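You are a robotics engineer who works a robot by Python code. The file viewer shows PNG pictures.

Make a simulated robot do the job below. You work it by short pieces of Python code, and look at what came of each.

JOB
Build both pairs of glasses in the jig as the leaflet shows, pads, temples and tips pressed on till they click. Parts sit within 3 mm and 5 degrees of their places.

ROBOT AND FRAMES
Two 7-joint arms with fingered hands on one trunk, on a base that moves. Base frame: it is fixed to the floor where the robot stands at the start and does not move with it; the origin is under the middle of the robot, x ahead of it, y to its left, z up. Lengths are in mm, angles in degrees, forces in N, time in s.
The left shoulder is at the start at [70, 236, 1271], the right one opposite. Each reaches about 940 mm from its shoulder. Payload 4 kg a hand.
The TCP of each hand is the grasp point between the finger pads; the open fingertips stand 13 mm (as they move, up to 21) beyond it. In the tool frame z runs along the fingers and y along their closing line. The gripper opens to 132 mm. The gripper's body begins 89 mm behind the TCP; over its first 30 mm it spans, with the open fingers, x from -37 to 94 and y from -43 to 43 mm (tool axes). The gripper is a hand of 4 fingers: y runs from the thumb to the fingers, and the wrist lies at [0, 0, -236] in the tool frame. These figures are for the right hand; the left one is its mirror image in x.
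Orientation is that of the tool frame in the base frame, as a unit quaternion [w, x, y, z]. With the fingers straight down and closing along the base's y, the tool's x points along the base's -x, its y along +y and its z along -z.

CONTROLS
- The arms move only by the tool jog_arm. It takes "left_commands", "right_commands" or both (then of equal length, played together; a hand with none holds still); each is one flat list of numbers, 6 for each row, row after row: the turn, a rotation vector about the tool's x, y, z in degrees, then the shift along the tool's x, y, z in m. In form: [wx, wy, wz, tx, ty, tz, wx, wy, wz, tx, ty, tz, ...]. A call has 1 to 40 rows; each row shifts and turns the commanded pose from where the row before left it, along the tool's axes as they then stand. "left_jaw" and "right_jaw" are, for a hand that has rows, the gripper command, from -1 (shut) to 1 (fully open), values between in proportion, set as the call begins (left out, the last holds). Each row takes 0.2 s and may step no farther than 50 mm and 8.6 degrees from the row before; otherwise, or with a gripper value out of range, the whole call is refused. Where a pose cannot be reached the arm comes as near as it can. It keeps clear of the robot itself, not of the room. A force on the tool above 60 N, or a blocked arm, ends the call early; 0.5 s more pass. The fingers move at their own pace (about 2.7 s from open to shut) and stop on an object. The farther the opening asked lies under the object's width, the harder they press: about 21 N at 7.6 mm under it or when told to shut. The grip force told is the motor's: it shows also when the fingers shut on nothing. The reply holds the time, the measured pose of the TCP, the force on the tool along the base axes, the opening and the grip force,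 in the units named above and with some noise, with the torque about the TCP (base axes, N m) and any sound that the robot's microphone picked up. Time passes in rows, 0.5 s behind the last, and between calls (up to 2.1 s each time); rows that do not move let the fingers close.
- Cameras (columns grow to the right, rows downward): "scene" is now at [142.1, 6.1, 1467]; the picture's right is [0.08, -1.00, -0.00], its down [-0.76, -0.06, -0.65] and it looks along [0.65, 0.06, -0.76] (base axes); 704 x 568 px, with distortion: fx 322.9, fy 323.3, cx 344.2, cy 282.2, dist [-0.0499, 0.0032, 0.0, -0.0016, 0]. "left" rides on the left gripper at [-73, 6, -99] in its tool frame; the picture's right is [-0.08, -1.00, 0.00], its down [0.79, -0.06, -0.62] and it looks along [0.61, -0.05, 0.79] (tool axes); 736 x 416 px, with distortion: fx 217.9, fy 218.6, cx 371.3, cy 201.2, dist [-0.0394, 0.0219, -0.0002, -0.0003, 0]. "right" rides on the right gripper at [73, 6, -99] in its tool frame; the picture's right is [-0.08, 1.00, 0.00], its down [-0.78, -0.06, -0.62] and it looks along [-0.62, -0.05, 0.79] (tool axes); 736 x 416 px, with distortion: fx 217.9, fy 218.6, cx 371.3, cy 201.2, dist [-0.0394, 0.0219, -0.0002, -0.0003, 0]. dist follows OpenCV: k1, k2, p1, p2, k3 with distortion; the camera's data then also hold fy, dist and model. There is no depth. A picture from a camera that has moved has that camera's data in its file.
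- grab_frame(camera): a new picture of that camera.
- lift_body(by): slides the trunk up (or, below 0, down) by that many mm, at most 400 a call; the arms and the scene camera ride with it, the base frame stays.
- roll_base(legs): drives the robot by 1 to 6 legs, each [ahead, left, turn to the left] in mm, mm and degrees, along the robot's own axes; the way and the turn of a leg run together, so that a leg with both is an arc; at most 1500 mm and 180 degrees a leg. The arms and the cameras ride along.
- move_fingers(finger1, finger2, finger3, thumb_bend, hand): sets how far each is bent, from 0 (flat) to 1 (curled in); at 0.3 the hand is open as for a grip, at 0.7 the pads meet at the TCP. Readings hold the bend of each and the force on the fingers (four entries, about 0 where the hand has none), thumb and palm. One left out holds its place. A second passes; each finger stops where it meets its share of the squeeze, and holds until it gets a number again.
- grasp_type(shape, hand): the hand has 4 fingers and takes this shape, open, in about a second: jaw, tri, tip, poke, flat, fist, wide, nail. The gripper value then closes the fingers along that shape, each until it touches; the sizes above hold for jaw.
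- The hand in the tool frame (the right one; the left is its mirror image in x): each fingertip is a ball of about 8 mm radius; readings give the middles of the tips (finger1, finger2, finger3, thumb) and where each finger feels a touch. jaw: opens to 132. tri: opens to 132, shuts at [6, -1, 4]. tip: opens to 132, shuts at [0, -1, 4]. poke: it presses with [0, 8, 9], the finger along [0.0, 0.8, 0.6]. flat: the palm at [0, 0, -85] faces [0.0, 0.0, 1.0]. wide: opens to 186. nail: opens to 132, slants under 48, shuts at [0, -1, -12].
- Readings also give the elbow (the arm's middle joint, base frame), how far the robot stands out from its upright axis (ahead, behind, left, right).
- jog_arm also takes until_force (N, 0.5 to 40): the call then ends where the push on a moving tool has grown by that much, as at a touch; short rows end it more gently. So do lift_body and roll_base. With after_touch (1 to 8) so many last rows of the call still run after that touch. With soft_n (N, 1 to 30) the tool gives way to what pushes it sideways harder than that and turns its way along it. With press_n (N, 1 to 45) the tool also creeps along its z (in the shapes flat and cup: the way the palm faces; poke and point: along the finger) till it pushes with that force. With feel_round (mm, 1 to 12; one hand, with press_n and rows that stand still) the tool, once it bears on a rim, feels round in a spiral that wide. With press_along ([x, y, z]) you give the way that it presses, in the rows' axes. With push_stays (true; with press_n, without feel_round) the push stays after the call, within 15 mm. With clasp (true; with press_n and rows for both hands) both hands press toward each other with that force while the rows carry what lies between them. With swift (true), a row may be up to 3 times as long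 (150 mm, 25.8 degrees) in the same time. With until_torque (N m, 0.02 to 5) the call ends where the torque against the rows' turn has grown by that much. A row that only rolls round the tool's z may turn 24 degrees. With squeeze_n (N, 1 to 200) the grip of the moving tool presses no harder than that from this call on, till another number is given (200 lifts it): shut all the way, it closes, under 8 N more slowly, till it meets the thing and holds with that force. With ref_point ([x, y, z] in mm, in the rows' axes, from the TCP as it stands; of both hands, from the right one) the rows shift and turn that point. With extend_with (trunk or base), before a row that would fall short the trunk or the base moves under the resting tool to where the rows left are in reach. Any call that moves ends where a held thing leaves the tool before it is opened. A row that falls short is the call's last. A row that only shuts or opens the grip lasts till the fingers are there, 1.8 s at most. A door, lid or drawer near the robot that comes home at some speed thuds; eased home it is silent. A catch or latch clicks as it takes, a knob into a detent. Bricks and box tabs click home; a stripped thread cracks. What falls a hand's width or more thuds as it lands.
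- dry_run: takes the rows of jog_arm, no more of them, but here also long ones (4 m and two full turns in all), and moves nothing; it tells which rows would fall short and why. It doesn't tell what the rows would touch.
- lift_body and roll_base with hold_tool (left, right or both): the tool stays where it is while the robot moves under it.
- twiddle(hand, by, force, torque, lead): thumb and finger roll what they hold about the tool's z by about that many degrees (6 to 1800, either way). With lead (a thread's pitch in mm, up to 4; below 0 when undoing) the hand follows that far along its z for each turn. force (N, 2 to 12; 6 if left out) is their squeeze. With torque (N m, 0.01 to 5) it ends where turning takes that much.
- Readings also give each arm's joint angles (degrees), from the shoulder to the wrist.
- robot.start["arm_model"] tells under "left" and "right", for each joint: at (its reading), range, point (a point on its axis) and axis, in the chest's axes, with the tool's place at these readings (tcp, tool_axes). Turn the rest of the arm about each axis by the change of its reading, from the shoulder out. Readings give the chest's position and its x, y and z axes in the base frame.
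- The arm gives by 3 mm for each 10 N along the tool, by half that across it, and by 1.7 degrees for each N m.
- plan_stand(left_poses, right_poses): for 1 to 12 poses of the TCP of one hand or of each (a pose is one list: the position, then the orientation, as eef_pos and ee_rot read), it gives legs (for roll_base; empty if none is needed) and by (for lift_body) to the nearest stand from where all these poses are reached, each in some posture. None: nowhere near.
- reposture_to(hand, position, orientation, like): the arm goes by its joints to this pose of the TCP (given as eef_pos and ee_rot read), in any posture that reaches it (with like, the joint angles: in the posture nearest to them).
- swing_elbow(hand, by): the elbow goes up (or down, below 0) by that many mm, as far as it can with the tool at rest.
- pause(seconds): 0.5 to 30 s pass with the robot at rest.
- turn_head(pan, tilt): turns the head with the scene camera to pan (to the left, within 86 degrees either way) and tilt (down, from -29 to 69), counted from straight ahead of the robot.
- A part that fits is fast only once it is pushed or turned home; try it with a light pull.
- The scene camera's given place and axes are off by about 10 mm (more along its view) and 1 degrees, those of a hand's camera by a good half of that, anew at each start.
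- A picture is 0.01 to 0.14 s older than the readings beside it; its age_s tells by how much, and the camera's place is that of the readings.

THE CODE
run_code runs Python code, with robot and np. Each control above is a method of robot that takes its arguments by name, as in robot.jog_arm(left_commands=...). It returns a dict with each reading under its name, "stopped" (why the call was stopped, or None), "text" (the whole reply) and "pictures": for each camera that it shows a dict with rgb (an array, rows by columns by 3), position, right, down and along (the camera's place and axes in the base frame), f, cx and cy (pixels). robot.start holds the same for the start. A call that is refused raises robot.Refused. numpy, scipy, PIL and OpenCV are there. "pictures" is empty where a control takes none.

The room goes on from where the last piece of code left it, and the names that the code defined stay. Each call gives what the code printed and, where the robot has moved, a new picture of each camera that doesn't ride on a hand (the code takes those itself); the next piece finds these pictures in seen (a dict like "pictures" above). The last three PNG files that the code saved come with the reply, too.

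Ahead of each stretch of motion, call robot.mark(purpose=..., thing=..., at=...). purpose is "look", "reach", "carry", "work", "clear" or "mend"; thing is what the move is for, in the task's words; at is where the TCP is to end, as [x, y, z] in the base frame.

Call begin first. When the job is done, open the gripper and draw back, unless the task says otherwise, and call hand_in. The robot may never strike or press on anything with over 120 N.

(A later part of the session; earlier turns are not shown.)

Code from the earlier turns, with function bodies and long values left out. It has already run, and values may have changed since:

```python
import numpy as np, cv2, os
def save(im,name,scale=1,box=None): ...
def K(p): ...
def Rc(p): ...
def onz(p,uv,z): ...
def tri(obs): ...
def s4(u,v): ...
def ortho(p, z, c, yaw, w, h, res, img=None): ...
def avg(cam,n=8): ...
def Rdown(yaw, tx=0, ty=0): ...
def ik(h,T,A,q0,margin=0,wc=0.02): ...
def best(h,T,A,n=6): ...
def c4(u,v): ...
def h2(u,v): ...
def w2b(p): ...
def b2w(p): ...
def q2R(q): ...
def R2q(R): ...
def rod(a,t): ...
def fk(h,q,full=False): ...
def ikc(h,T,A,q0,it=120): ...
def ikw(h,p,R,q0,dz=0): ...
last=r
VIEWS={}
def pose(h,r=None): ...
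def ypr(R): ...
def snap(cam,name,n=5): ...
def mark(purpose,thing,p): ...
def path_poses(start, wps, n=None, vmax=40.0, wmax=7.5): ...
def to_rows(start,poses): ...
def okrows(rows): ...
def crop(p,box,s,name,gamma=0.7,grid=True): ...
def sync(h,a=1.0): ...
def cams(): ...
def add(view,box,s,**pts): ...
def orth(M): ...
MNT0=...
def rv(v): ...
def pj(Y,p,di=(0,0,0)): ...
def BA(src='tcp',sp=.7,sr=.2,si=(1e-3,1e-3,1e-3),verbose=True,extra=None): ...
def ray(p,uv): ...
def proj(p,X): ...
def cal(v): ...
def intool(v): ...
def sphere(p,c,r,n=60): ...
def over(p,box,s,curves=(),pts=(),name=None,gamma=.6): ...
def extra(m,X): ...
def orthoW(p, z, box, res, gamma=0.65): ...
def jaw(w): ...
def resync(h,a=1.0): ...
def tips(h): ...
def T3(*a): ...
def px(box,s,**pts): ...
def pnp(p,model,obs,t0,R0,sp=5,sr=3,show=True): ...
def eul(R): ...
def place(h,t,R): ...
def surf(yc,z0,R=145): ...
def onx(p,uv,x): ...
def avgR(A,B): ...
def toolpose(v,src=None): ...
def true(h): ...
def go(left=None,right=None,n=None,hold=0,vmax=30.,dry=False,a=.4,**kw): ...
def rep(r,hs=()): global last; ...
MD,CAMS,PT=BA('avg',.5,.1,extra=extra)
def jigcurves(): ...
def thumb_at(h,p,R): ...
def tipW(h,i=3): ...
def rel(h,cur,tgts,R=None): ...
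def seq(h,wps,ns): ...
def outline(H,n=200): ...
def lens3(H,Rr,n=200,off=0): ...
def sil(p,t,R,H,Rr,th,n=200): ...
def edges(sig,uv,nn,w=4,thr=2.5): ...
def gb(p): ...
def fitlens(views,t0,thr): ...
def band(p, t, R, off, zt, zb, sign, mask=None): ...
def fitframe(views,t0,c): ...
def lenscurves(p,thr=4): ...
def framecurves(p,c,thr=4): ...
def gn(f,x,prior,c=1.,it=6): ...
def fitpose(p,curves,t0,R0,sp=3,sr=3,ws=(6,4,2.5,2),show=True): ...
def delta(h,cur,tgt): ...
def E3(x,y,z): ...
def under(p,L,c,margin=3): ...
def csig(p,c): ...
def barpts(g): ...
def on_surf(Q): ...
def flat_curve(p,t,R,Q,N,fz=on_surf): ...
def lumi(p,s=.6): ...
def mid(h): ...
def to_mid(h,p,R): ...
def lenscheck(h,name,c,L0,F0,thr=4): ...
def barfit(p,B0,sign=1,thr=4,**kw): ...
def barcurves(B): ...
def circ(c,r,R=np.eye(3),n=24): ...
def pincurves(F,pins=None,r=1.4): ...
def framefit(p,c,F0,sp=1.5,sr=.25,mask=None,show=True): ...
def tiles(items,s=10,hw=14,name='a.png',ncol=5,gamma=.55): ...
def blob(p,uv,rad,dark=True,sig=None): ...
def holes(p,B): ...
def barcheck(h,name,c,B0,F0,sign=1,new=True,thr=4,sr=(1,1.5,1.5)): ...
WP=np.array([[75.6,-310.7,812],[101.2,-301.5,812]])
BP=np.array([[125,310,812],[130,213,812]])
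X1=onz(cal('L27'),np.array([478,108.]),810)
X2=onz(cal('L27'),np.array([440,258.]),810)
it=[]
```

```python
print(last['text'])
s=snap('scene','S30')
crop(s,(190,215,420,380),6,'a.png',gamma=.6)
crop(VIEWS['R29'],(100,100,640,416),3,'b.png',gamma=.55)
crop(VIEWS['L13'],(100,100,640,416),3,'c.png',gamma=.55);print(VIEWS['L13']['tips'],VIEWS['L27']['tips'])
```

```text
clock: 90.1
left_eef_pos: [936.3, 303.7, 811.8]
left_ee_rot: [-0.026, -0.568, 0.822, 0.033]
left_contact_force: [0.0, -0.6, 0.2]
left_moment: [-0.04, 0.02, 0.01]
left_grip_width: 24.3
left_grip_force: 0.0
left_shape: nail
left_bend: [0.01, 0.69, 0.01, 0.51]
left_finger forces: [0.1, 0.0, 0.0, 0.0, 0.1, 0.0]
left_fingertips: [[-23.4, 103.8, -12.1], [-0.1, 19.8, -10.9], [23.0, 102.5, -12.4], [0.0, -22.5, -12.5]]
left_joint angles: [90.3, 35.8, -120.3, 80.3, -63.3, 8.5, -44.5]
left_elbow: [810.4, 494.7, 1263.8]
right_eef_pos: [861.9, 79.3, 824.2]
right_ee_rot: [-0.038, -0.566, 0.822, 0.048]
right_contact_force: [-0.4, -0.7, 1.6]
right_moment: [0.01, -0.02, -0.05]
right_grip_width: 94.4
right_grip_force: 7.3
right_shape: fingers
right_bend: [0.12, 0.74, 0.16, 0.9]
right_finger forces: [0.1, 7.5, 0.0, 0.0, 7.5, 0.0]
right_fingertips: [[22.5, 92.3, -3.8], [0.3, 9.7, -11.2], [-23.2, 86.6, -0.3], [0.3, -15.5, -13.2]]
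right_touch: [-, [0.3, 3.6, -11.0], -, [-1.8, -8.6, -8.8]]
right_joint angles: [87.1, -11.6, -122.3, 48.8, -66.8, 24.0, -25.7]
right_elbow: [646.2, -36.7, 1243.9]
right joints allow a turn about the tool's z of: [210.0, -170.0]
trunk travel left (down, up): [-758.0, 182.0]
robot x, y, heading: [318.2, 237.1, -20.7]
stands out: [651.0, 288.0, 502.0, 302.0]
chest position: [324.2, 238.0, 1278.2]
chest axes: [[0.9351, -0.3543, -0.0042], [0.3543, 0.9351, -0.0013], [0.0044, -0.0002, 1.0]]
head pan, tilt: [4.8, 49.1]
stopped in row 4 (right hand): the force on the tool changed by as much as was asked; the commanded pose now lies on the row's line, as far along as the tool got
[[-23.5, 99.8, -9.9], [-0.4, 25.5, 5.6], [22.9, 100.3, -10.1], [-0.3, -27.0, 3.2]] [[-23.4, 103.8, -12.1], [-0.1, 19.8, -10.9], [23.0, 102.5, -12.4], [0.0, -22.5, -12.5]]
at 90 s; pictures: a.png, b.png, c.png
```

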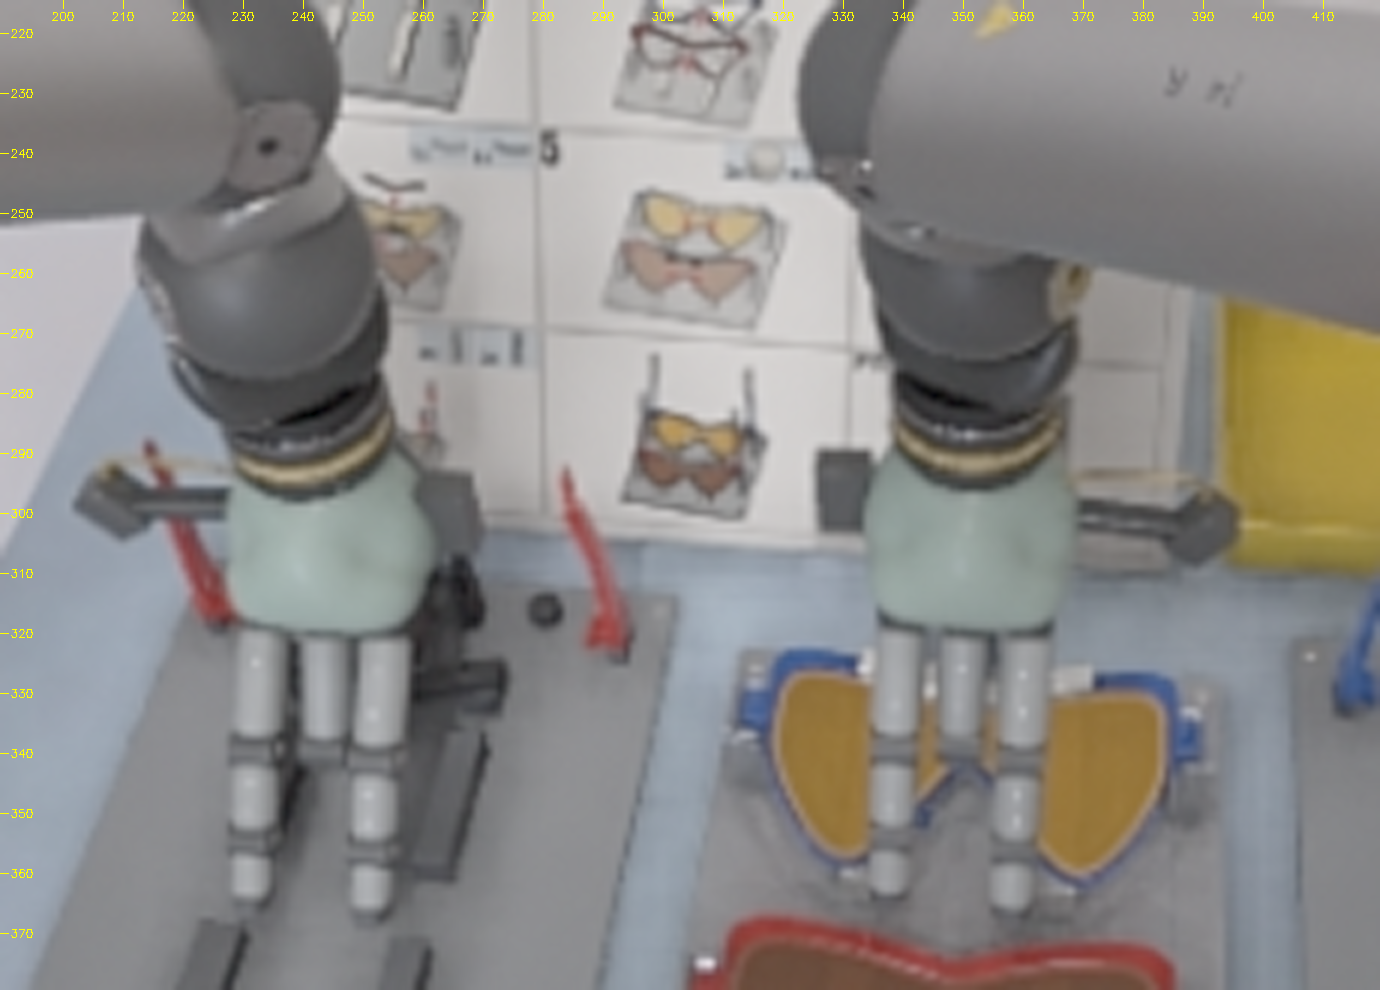

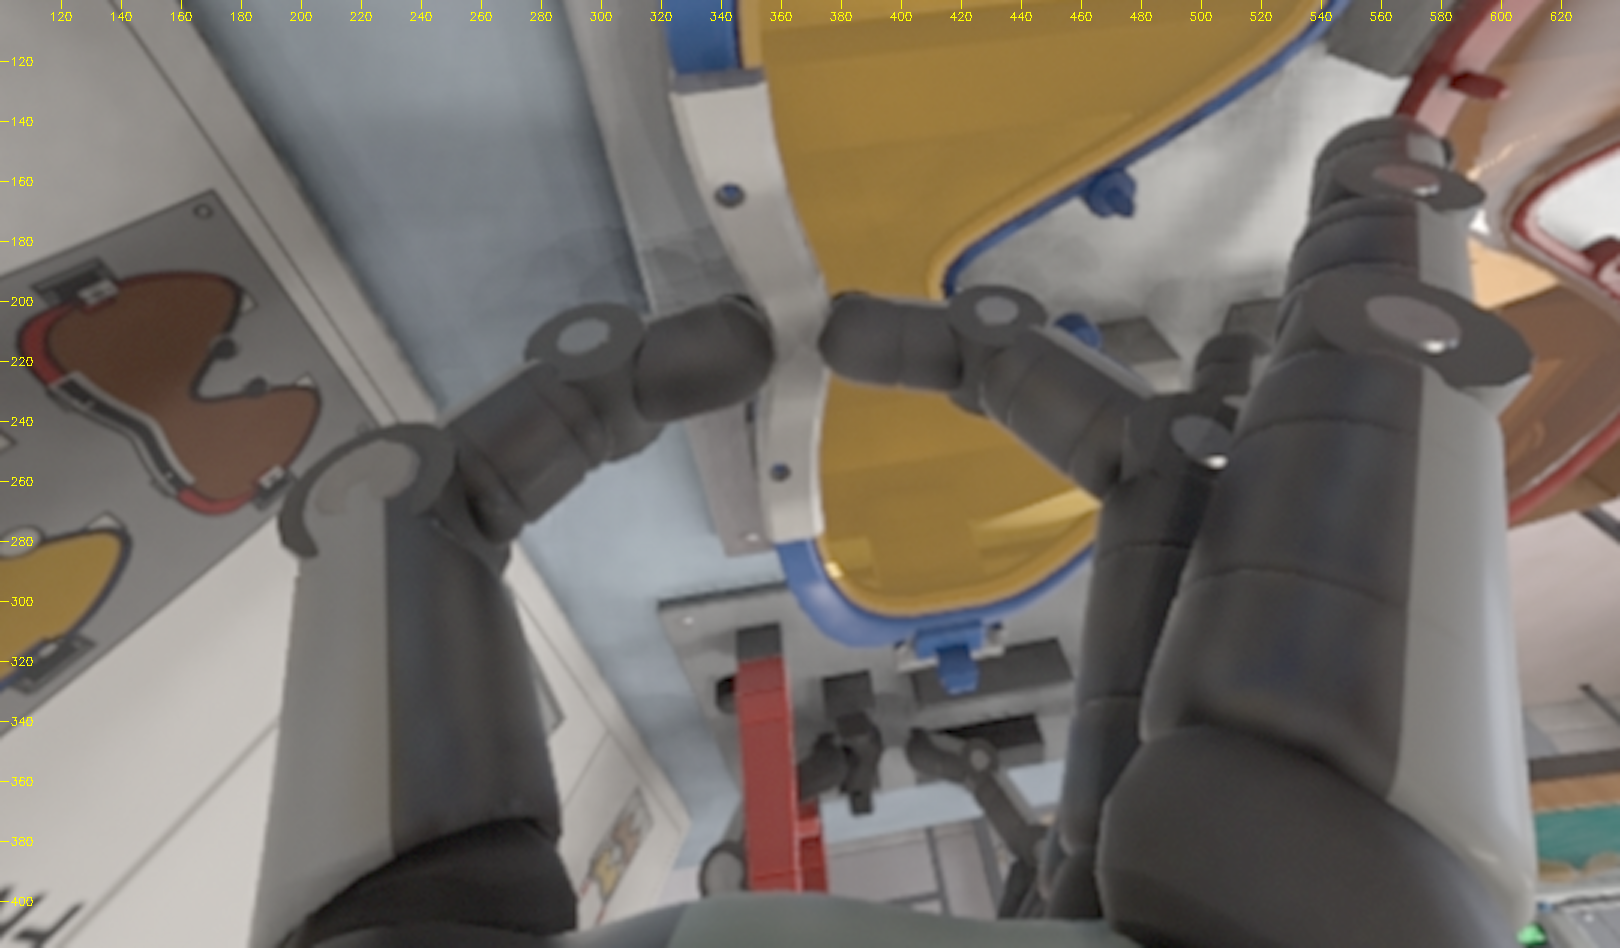

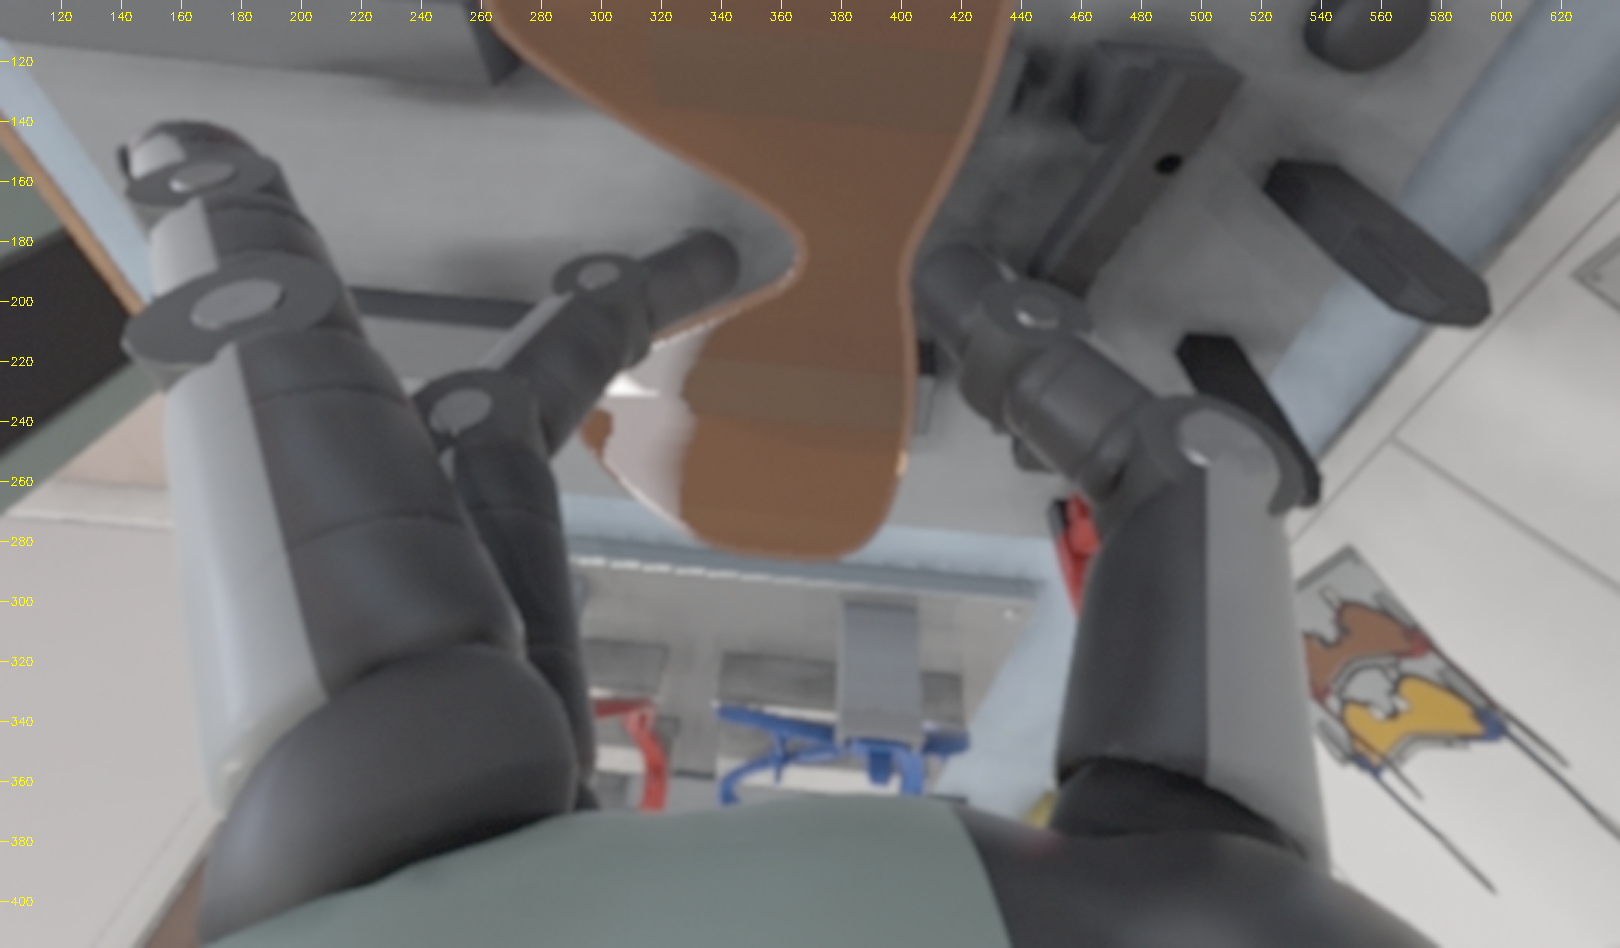

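```python
s=VIEWS['S30']
for h in ['left','right']:
    t,R=true(h);T=np.array(last[h+'_fingertips'])
    print(h,proj(s,t+T@R.T),proj(s,t+R@np.array([73 if h=='right' else -73,6,-99])))
print(MNT0,MD)
for v,pts in [('R29',[(432,203),(502,246),(295,211),(225,255),(569,158),(570,207)]),('L13',[(299,191),(253,236),(445,204),(508,246),(168,158),(179,200)]),('L27',[(295,200),(235,240),(460,208),(530,255)])]:
    p=intool(v);sg=1 if v[0]=='R' else -1
    xs=[9,10.5,10,12,32,33.5]
    print(v,[onx(p,np.array(u,float),sg*x).round() for u,x in zip(pts,xs)])
```

```text
left [[221.8 358. ]
 [243.6 328.6]
 [242.4 359.1]
 [248.6 314.5]] [[205.3 297.1]]
right [[350.5 358. ]
 [343.7 325.8]
 [329.9 355.2]
 [344.6 317.1]] [[377.5 300.2]]
{'right': (array([ 73. ,   6.5, -99. ]), array([[-0.1,  1. , -0. ],
       [-0.8, -0.1, -0.6],
       [-0.6, -0. ,  0.8]])), 'left': (array([-73. ,   6.5, -99. ]), array([[-0.1, -1. ,  0. ],
       [ 0.8, -0.1, -0.6],
       [ 0.6, -0. ,  0.8]]))} {'right': array([ 0.4,  1.7,  3. , -0.3, -0.2,  0.2,  0. , -0. , -0. ]), 'left': array([-1.6,  1.9, -2.4, -0.4,  0.1,  0.1,  0. ,  0. , -0. ])}
R29 [array([  9.,  32., -17.]), array([ 10.,  50., -45.]), array([ 10., -32., -18.]), array([ 12., -52., -44.]), array([ 32.,  79., -23.]), array([ 34.,  58., -52.])]
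L13 [array([ -9.,  40., -12.]), array([-10.,  49., -45.]), array([-10., -34., -16.]), array([-12., -52., -44.]), array([-32.,  82., -27.]), array([-34.,  60., -53.])]
L27 [array([ -9.,  40., -19.]), array([-10.,  54., -47.]), array([-10., -41., -19.]), array([-12., -59., -48.])]
at 90 s; pictures: none, as the robot has not moved
```

```python
def tray_(h,uv,off):
    t,R=true(h);d=R.T@ray(s,np.array(uv,float)-off);o=R.T@(s['position']-t);return o,d
def ony(h,uv,off,y):
    o,d=tray_(h,uv,off);return o+d*(y-o[1])/d[1]
oR=np.array([7.5,3.5]);oL=np.array([8.8,3.5])
print('right',[(n,ony('right',u,oR,y).round()) for n,u,y in [('cube c',(390.5,302),6),('cube outer',(396.3,303),6),('cube low',(389,308.5),16),('cube top',(391,295.5),-4),('rod in',(370,301),6),('rod out',(385,302),6),('palm L',(333.5,303),10),('palm R',(369,303),10)]])
print('left',[(n,ony('left',u,oL,y).round()) for n,u,y in [('cube c',(208.5,298),6),('cube outer',(201.7,298),6),('cube low',(210,304.5),16),('rod in',(227,298.5),6),('rod out',(214,298),6),('palm L',(227,303),10),('palm R',(262,303),10)]])
def tri2(uR,uL):
    A=np.zeros((3,3));b=np.zeros(3)
    for h,u,o_ in [('right',uR,oR),('left',uL,oL)]:
        o,d=tray_(h,u,o_)
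        if h=='left': o=o*[-1,1,1];d=d*[-1,1,1]
        M=np.eye(3)-np.outer(d,d);A+=M;b+=M@o
    return np.linalg.solve(A,b).round()
print('cube',tri2((390.5,302),(208.5,298)),'box far top',tri2((325.8,289.5),(268,293.5)),'box near low',tri2((325.5,303),(269.8,306)))
crop(VIEWS['R29'],(300,300,520,416),6,'a.png',gamma=.5)
crop(VIEWS['L27'],(220,260,520,416),5,'b.png',gamma=.5)
```

```text
right [('cube c', array([  84.,    6., -105.])), ('cube outer', array([  97.,    6., -103.])), ('cube low', array([ 82.,  16., -95.])), ('cube top', array([  85.,   -4., -115.])), ('rod in', array([  40.,    6., -104.])), ('rod out', array([  73.,    6., -104.])), ('palm L', array([-38.,  10., -95.])), ('palm R', array([  39.,   10., -102.]))]
left [('cube c', array([ -84.,    6., -106.])), ('cube outer', array([-100.,    6., -105.])), ('cube low', array([-79.,  16., -96.])), ('rod in', array([ -40.,    6., -109.])), ('rod out', array([ -70.,    6., -108.])), ('palm L', array([-42.,  10., -98.])), ('palm R', array([  40.,   10., -106.]))]
cube [  84.    5. -105.] box far top [ -55.    1. -127.] box near low [-55.  10. -96.]
at 90 s; pictures: a.png, b.png
```

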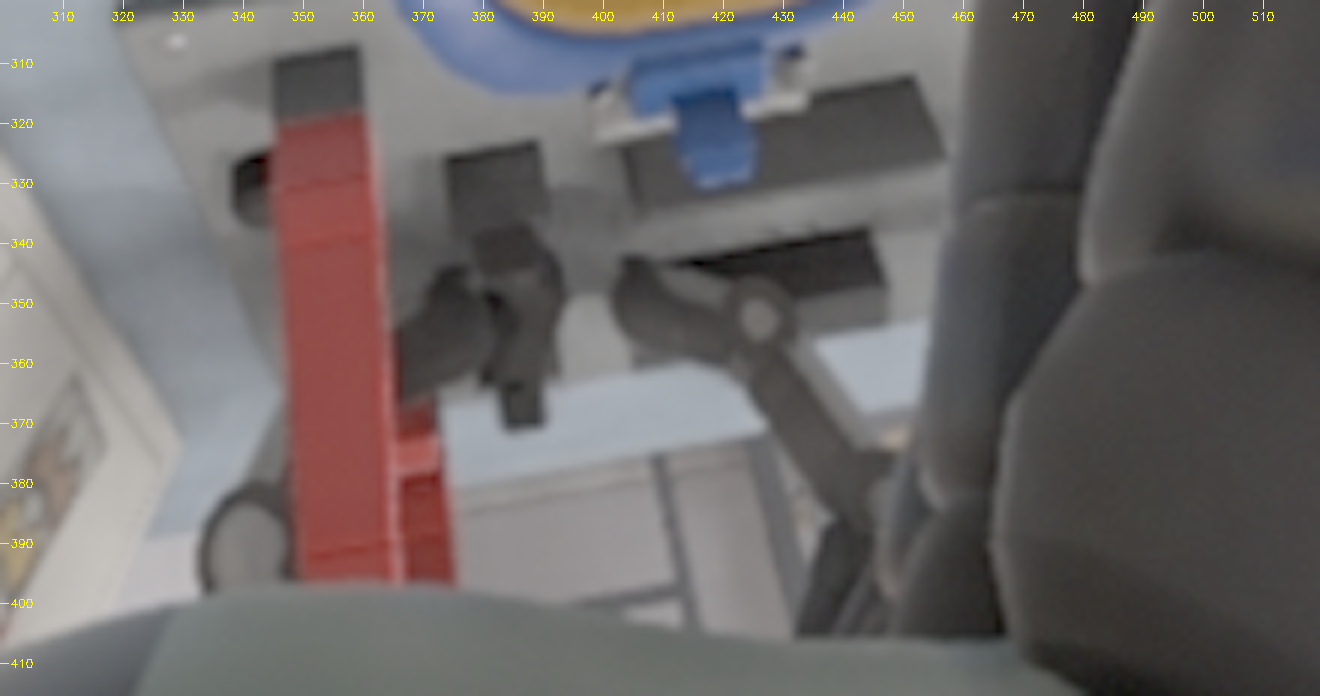

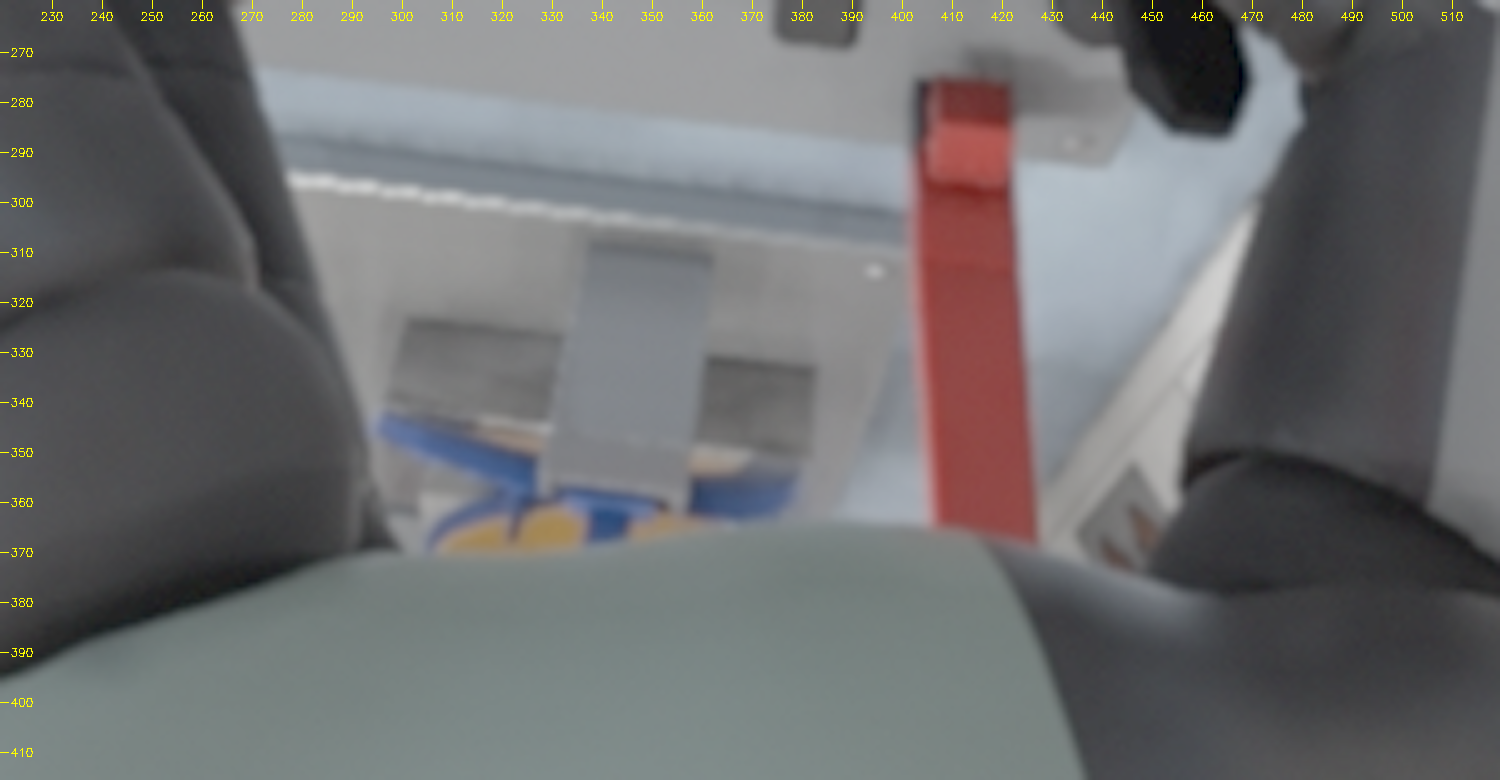

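```python
for v in ['L3','L12']: crop(VIEWS[v],(380,0,736,416),3,{'L3':'a.png','L12':'b.png'}[v],gamma=.6)
crop(VIEWS['R0'],(310,190,460,290),9,'c.png',gamma=.6)
```

```text
at 90 s; pictures: a.png, b.png, c.png
```

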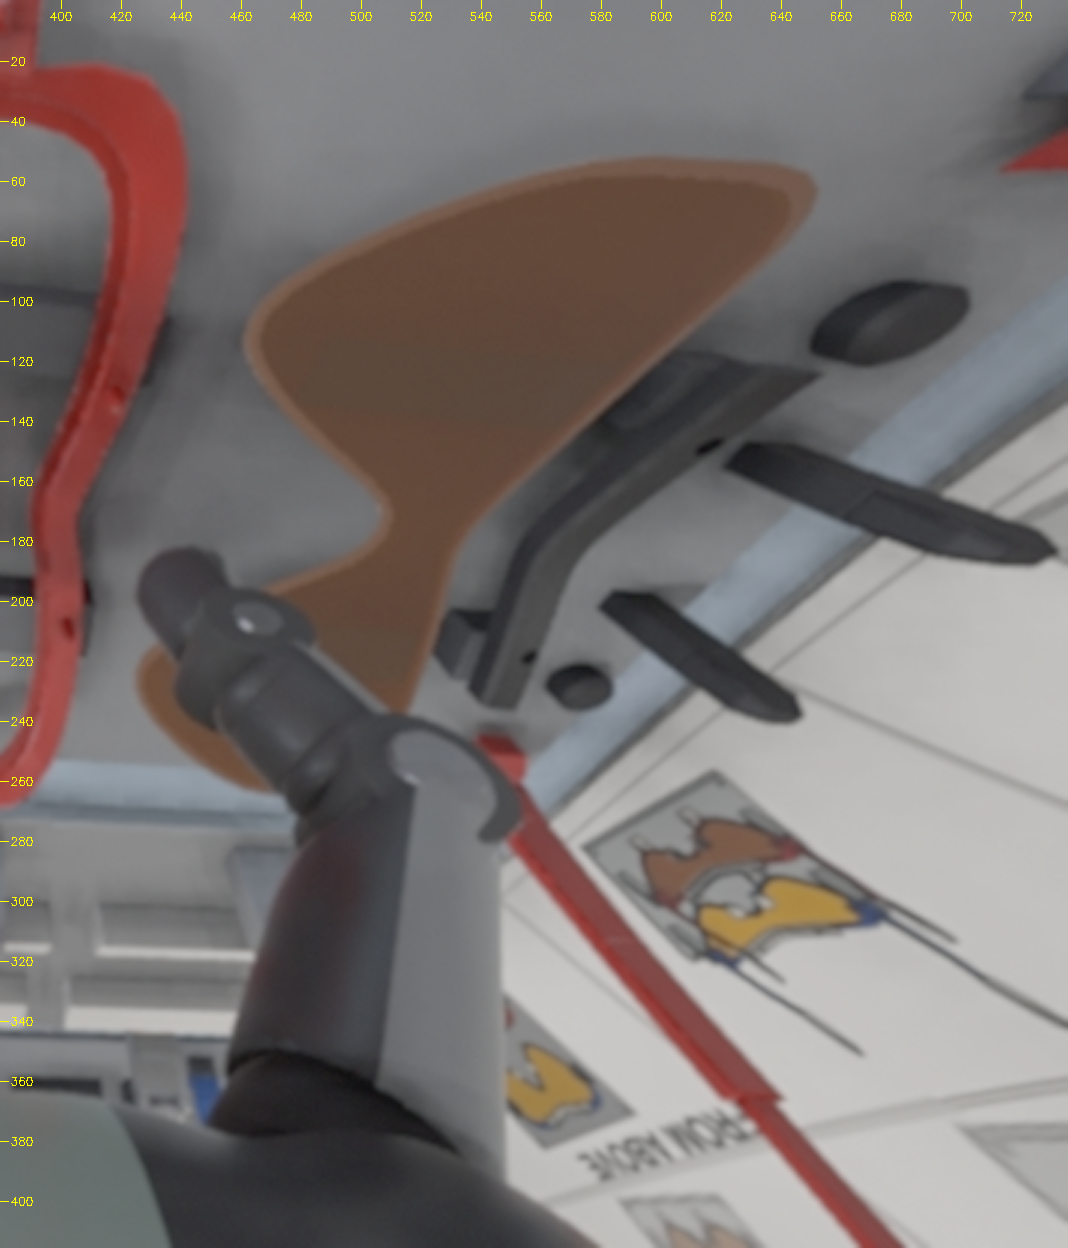

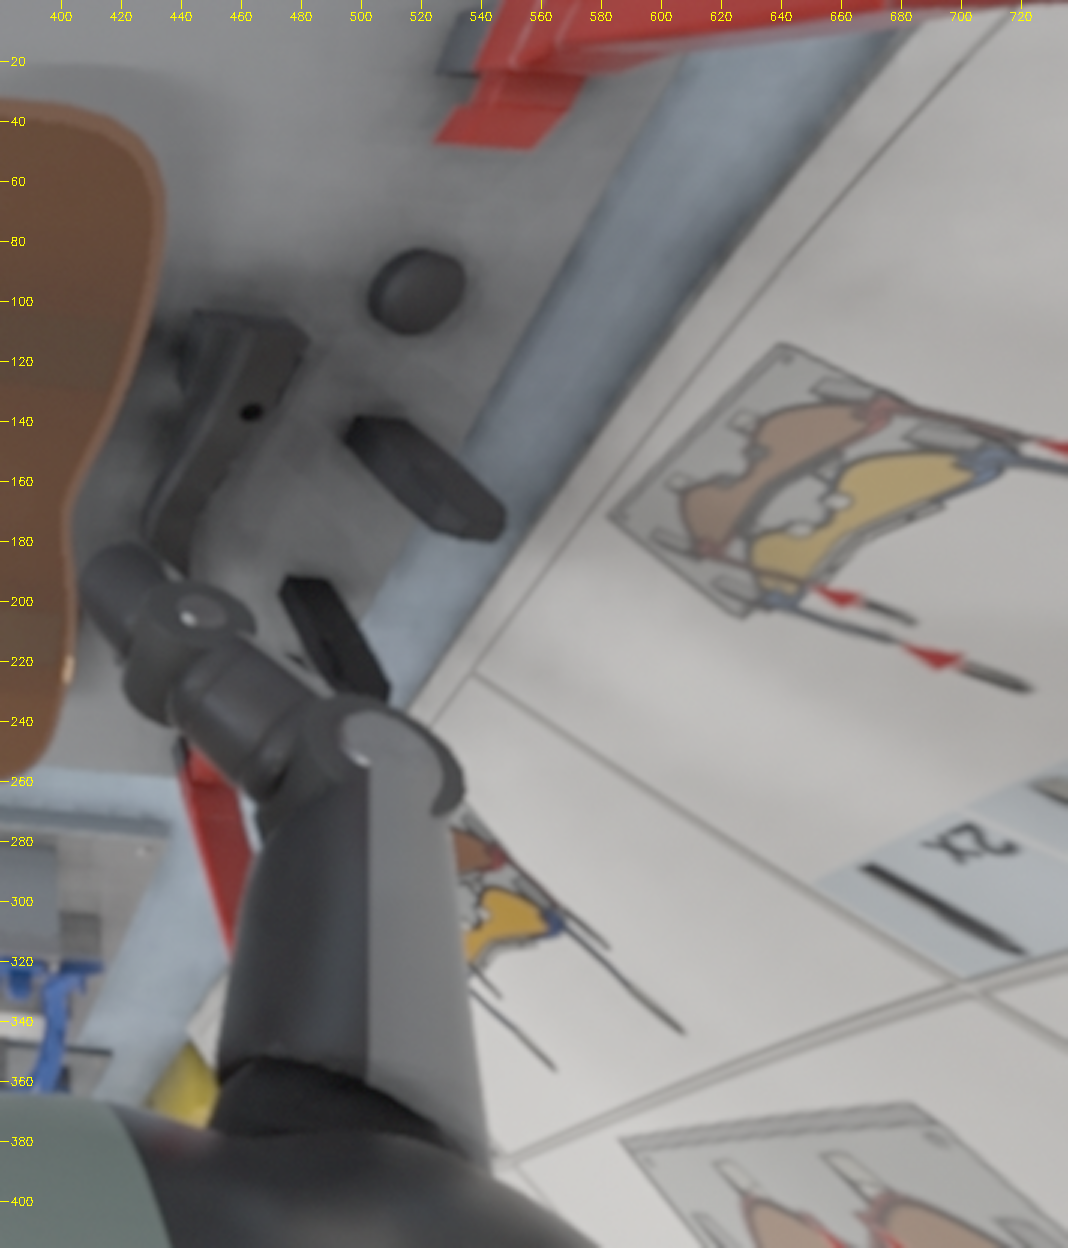

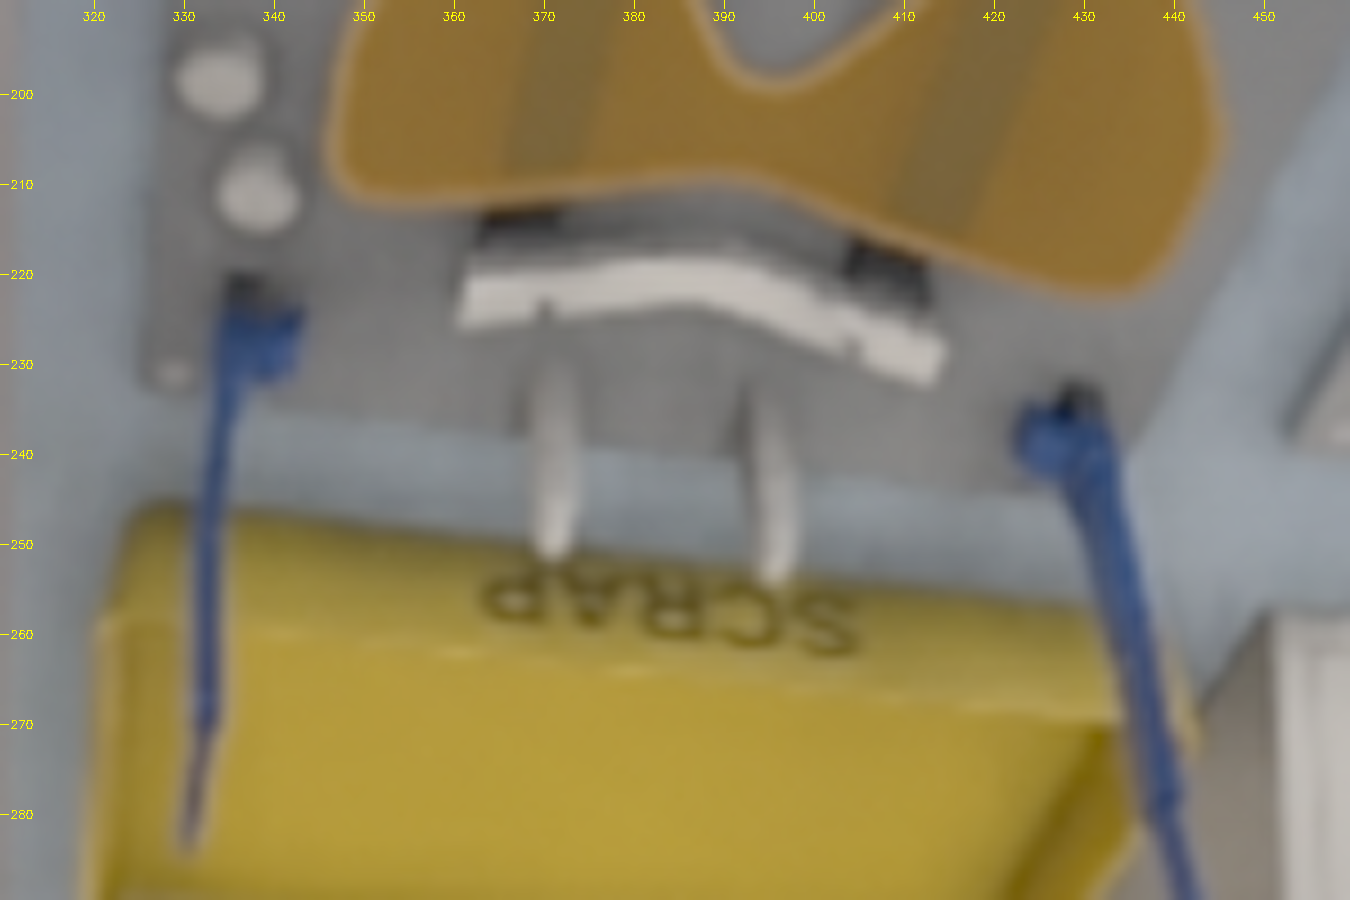

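```python
def vis(X,cam=None,m=5):
    out=[]
    for v,p in VIEWS.items():
        if p.get('cam') in ('left','right') and (cam is None or p['cam']==cam):
            try: q=cal(v)
            except Exception: continue
            Z=(np.array(X)-q['position'])@q['along'];u=proj(q,X)[0]
            if Z>10 and m<u[0]<736-m and m<u[1]<416-m and Z/np.linalg.norm(np.array(X)-q['position'])>.45: out.append((v,u.round(),np.linalg.norm(np.array(X)-q['position']).round()))
    return out
for nm,X in [('redL',(132,345,820)),('redR',(132,184,820)),('blueL',(133.6,-132,820)),('blueR',(134,-296,820))]:
    print(nm,[(a,int(c)) for a,b,c in vis(np.array(X,float))])
X=np.array([132,342,822.])
tiles([(cal(v),X,[]) for v in ['L12','L13','L26','L27']],s=6,hw=55,ncol=2,name='a.png',gamma=.6)
X=np.array([133.6,-132,825.])
tiles([(cal(v),X,[]) for v in ['R0','R2b','R3','R4','R6','R10','R13','R20','R23']],s=9,hw=24,ncol=3,name='b.png',gamma=.6)
```

```text
redL [('R0', 745), ('R1', 716), ('R1b', 716), ('R2', 715), ('R2b', 714), ('R3', 668), ('R4', 666), ('R5', 664), ('R6', 535), ('L6', 242), ('R7', 412), ('R8', 408), ('R9', 417), ('R10', 650), ('R12', 645), ('L12', 152), ('R13', 646), ('L13', 135), ('R14', 646), ('L14', 130), ('R14b', 646), ('L14b', 134), ('R15', 417), ('R16', 411), ('R17', 413), ('R18', 412), ('R19', 419), ('R20', 646), ('R21', 637), ('R26', 409), ('L26', 112), ('R27', 406), ('L27', 99), ('R28', 404), ('R29', 403)]
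redR [('R0', 613), ('R1', 575), ('L1', 289), ('R1b', 575), ('L1b', 289), ('R2', 567), ('L2', 294), ('R2b', 567), ('L2b', 294), ('R3', 518), ('L3', 272), ('R4', 515), ('L4', 261), ('R5', 513), ('L5', 260), ('R6', 389), ('L6', 279), ('R7', 264), ('R8', 256), ('R9', 271), ('R10', 494), ('R12', 489), ('L12', 216), ('R13', 489), ('L13', 204), ('R14', 489), ('L14', 203), ('R14b', 489), ('L14b', 204), ('R15', 270), ('L15', 233), ('R16', 262), ('R17', 264), ('R18', 264), ('R19', 274), ('R20', 490), ('R21', 479), ('R22', 479), ('R23', 478), ('R24', 479), ('R26', 258), ('L26', 190), ('R27', 255), ('L27', 184), ('R28', 251), ('R29', 251)]
blueL [('R0', 421), ('R1', 354), ('L1', 500), ('R1b', 354), ('L1b', 500), ('R2', 319), ('L2', 522), ('R2b', 319), ('L2b', 522), ('R3', 268), ('L3', 521), ('R4', 258), ('L4', 516), ('R5', 256), ('L5', 515), ('R6', 199), ('L6', 516), ('R10', 216), ('L10', 309), ('L11', 302), ('R12', 204), ('L12', 494), ('R13', 201), ('L13', 489), ('R14', 201), ('L14', 489), ('R14b', 201), ('L14b', 489), ('L15', 491), ('R20', 202), ('L20', 311), ('L21', 309), ('R21', 181), ('L22', 307), ('R22', 181), ('L23', 307), ('R23', 179), ('L24', 309), ('R24', 179), ('L25', 319), ('L26', 483), ('L27', 481)]
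blueR [('R0', 391), ('R1', 312), ('L1', 644), ('R1b', 312), ('L1b', 645), ('R2', 257), ('L2', 669), ('R2b', 258), ('L2b', 669), ('L3', 673), ('L4', 669), ('L5', 668), ('L6', 665), ('R10', 150), ('L10', 446), ('L11', 441), ('R12', 134), ('L12', 652), ('R13', 127), ('L13', 648), ('R14', 125), ('L14', 649), ('R14b', 126), ('L14b', 648), ('L15', 645), ('R20', 128), ('L20', 447), ('L21', 445), ('L22', 443), ('L23', 444), ('L24', 445), ('L25', 452), ('L26', 644), ('L27', 643)]
at 90 s; pictures: a.png, b.png
```

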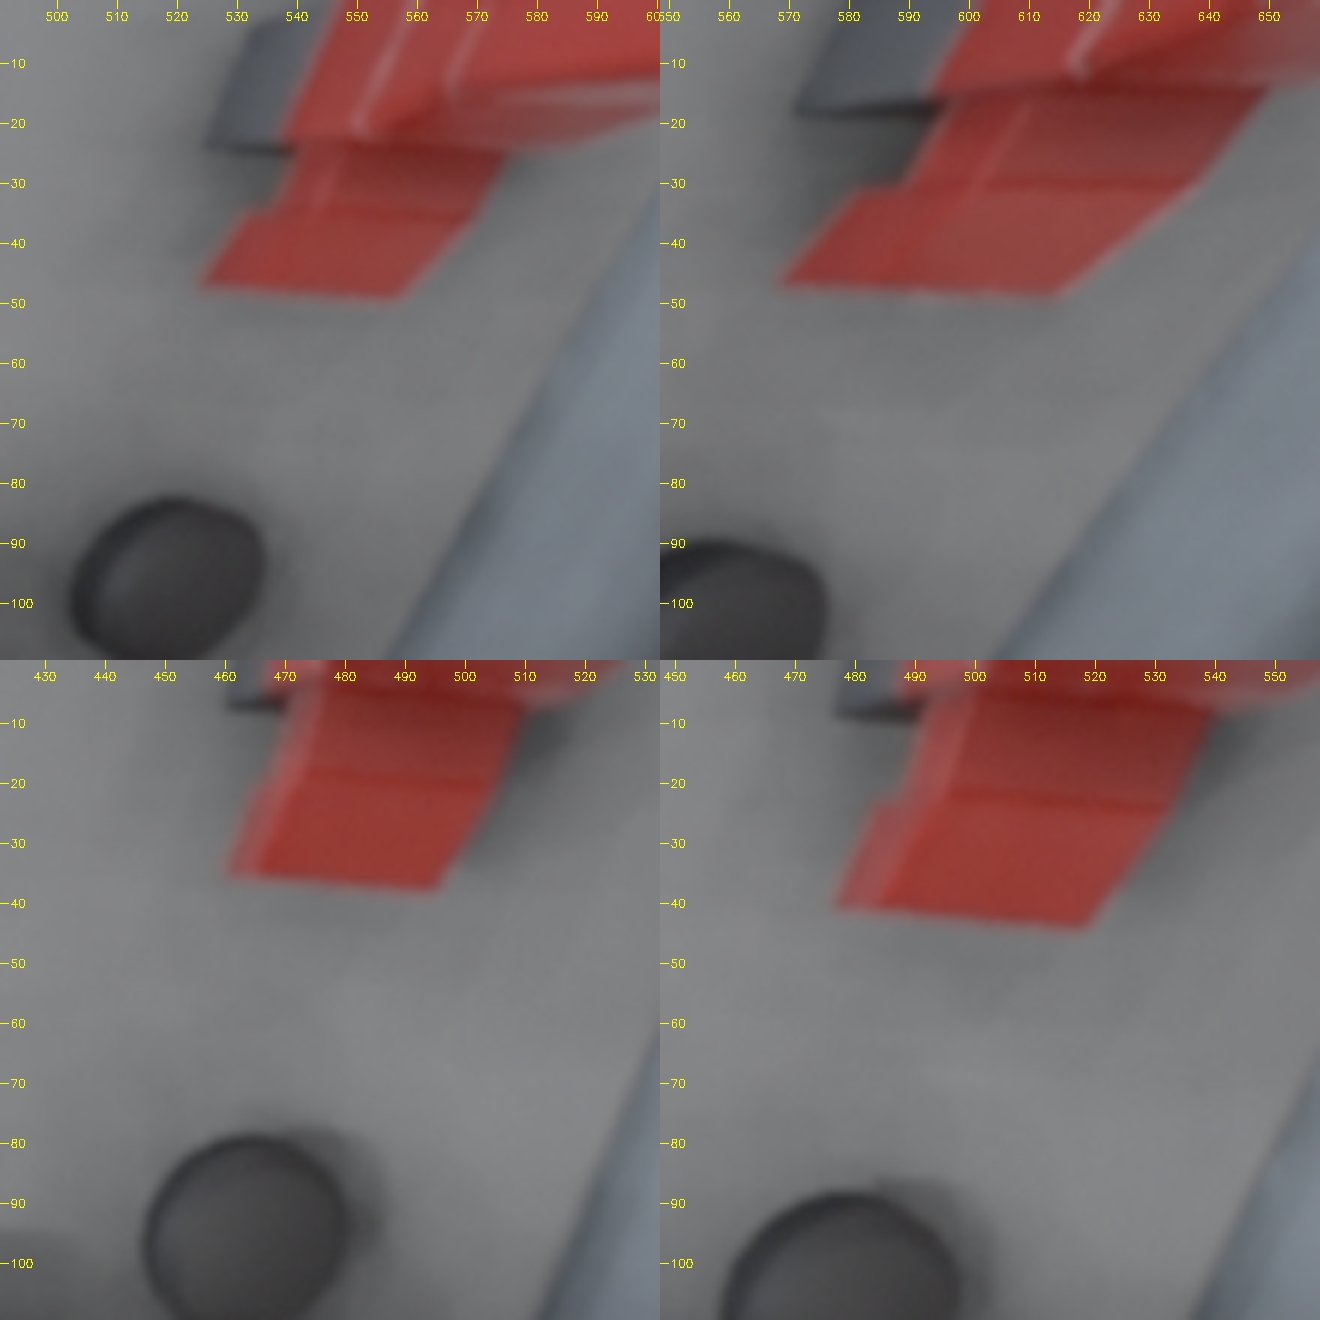

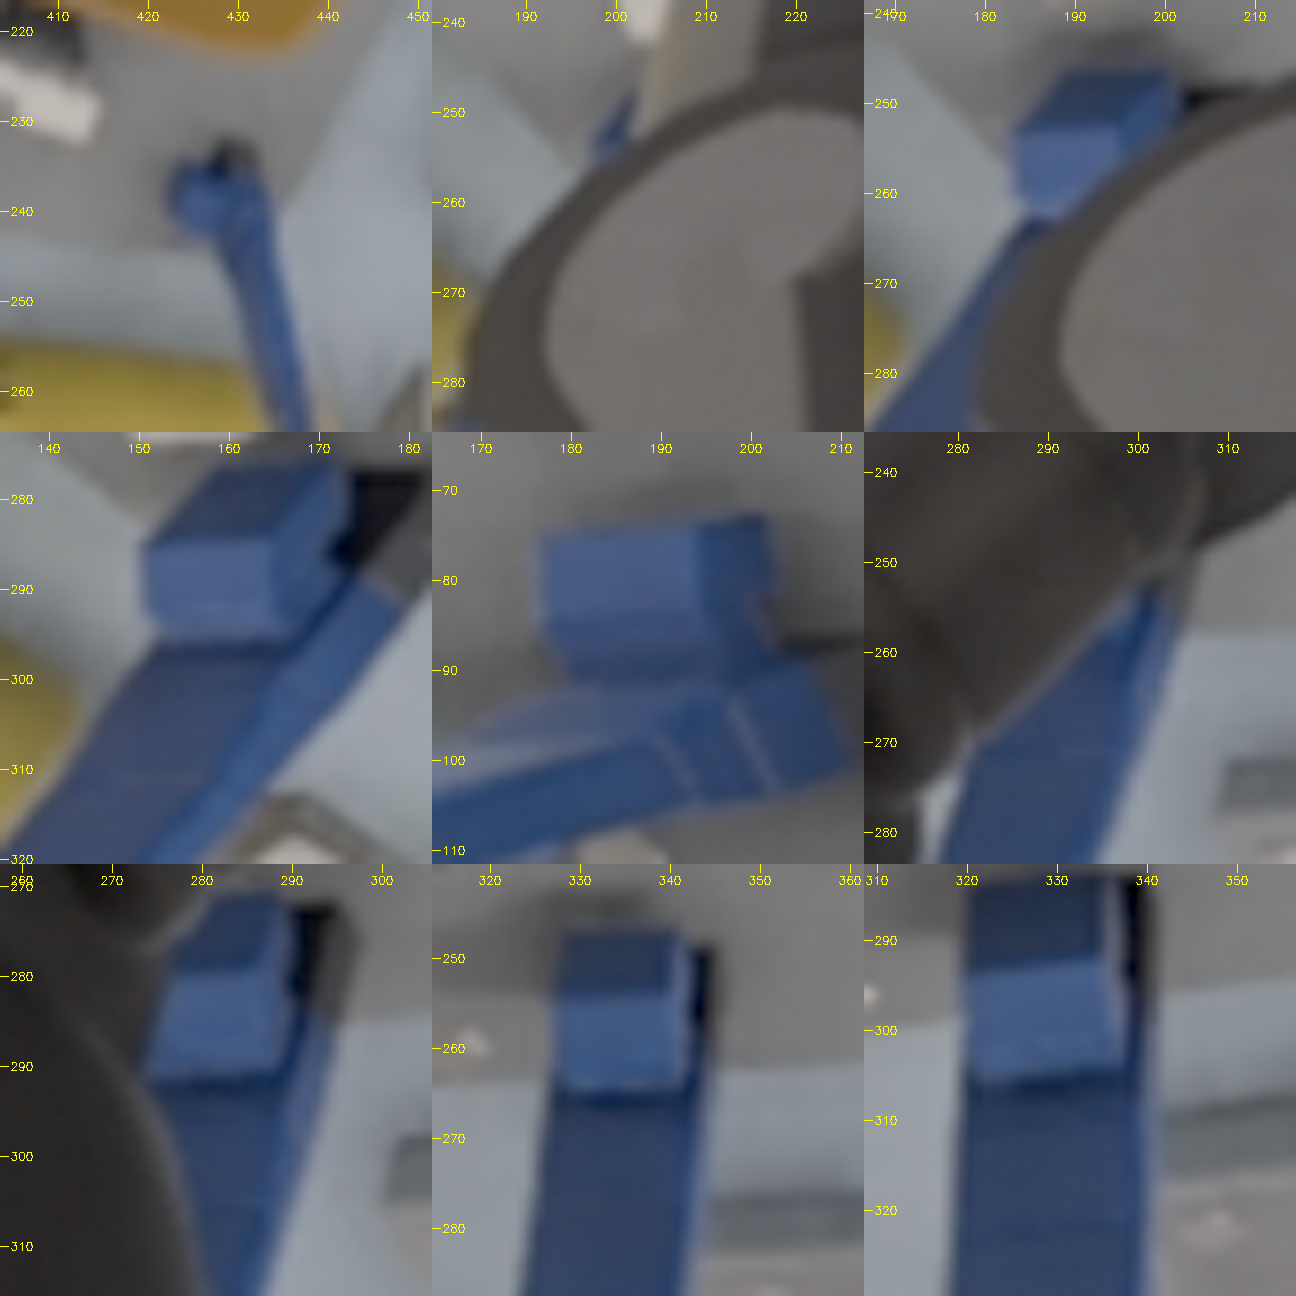

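```python
print('blueL top near outer corner',T3(('R3',(194.5,252.5)),('R4',(164.7,284.5)),('R6',(194.3,74)),('R20',(340.3,253.7)),('R23',(335.3,292))))
print('blueL top far corner',T3(('R3',(183,253)),('R4',(150.3,285)),('R6',(176.3,75)),('R20',(327.5,254)),('R23',(319.7,293))))
print('blueL low near',T3(('R3',(200.8,246.3)),('R4',(171.8,276)),('R6',(201.5,72.8)),('R20',(341.5,246.8))))
print('blueL socket bottom near inner',T3(('R4',(174,289)),('R6',(206,88.5))))
print('blueL socket bottom near outer',T3(('R4',(179,293)),('R6',(211,101))))
print('redL far top corner',T3(('L12',(557,49)),('L13',(615,48.8)),('L26',(495.3,37.7)),('L27',(519,44))))
print('redL near low corner',T3(('L12',(523.8,47)),('L13',(568,47)),('L26',(460.3,35.5)),('L27',(476.5,40.7))))
print('redL crease far',T3(('L12',(569,36)),('L13',(637.5,30)),('L26',(505,19.8)),('L27',(532.5,24))))
print('redL root far',T3(('L12',(575,24.5)),('L13',(649,14.5)),('L26',(510,7)),('L27',(540,7.5))))
print('redL peg foot near',T3(('L12',(524.5,24.3)),('L13',(570.7,19)),('L26',(460,7.7)),('L27',(476.5,9.5))))
print('redL socket bottom near inner',T3(('L12',(537.3,22.5)),('L13',(593,15.5))))
print('redL socket top near inner',T3(('L12',(549.8,22)),('L13',(617.5,12.5))))
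crop(VIEWS['R6'],(0,0,330,230),4,'a.png',gamma=.6)
crop(VIEWS['R4'],(0,180,280,416),5,'b.png',gamma=.6)
crop(VIEWS['R20'],(180,0,460,416),3,'c.png',gamma=.6)
```

```text
blueL top near outer corner (array([ 130.6, -138.6,  818.4]), [array([0.1, 0.4]), array([-0.6,  0.2]), array([-0.3,  0.6]), array([ 0.4, -1. ]), array([0.1, 0.1])])
blueL top far corner (array([ 142.1, -138.8,  818.3]), [array([-0.2,  0.1]), array([-0.1,  0. ]), array([0.2, 0.4]), array([ 0.2, -0.9]), array([-0. ,  0.7])])
blueL low near (array([ 130.4, -138.3,  810.6]), [array([-0.6,  0.3]), array([-0.1,  0.3]), array([0.4, 0.6]), array([ 0.3, -0.8])])
blueL socket bottom near inner (array([ 128.1, -130.3,  817.5]), [array([ 0.3, -0. ]), array([-0.4, -0.1])])
blueL socket bottom near outer (array([ 129.4, -122.3,  816.6]), [array([ 0.4, -0. ]), array([-0.4, -0.1])])
redL far top corner (array([140.1, 340.1, 818.8]), [array([-0.6, -1.4]), array([0.3, 0.6]), array([-0.8,  0.4]), array([1.6, 0.9])])
redL near low corner (array([128.4, 339.9, 810.3]), [array([-0.7, -1.4]), array([0.3, 0.9]), array([-0.9,  0.1]), array([1.6, 0.8])])
redL crease far (array([139.9, 345.1, 822.8]), [array([-0.4, -2.1]), array([0.3, 0.9]), array([-1.2,  0.9]), array([1.9, 1. ])])
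redL root far (array([140.2, 348.8, 822.3]), [array([-0.6, -1.5]), array([-0.1,  1.2]), array([-0.9, -0.1]), array([1.8, 1. ])])
redL peg foot near (array([126.3, 348.8, 806. ]), [array([-0.6, -1.2]), array([0.3, 0.8]), array([-1. ,  0.3]), array([1.6, 0.4])])
redL socket bottom near inner (array([129. , 349.3, 813. ]), [array([ 0.3, -1. ]), array([-0.7,  1.4])])
redL socket top near inner (array([128.3, 348.8, 824.5]), [array([ 0.5, -1.3]), array([-1. ,  1.9])])
at 90 s; pictures: a.png, b.png, c.png
```

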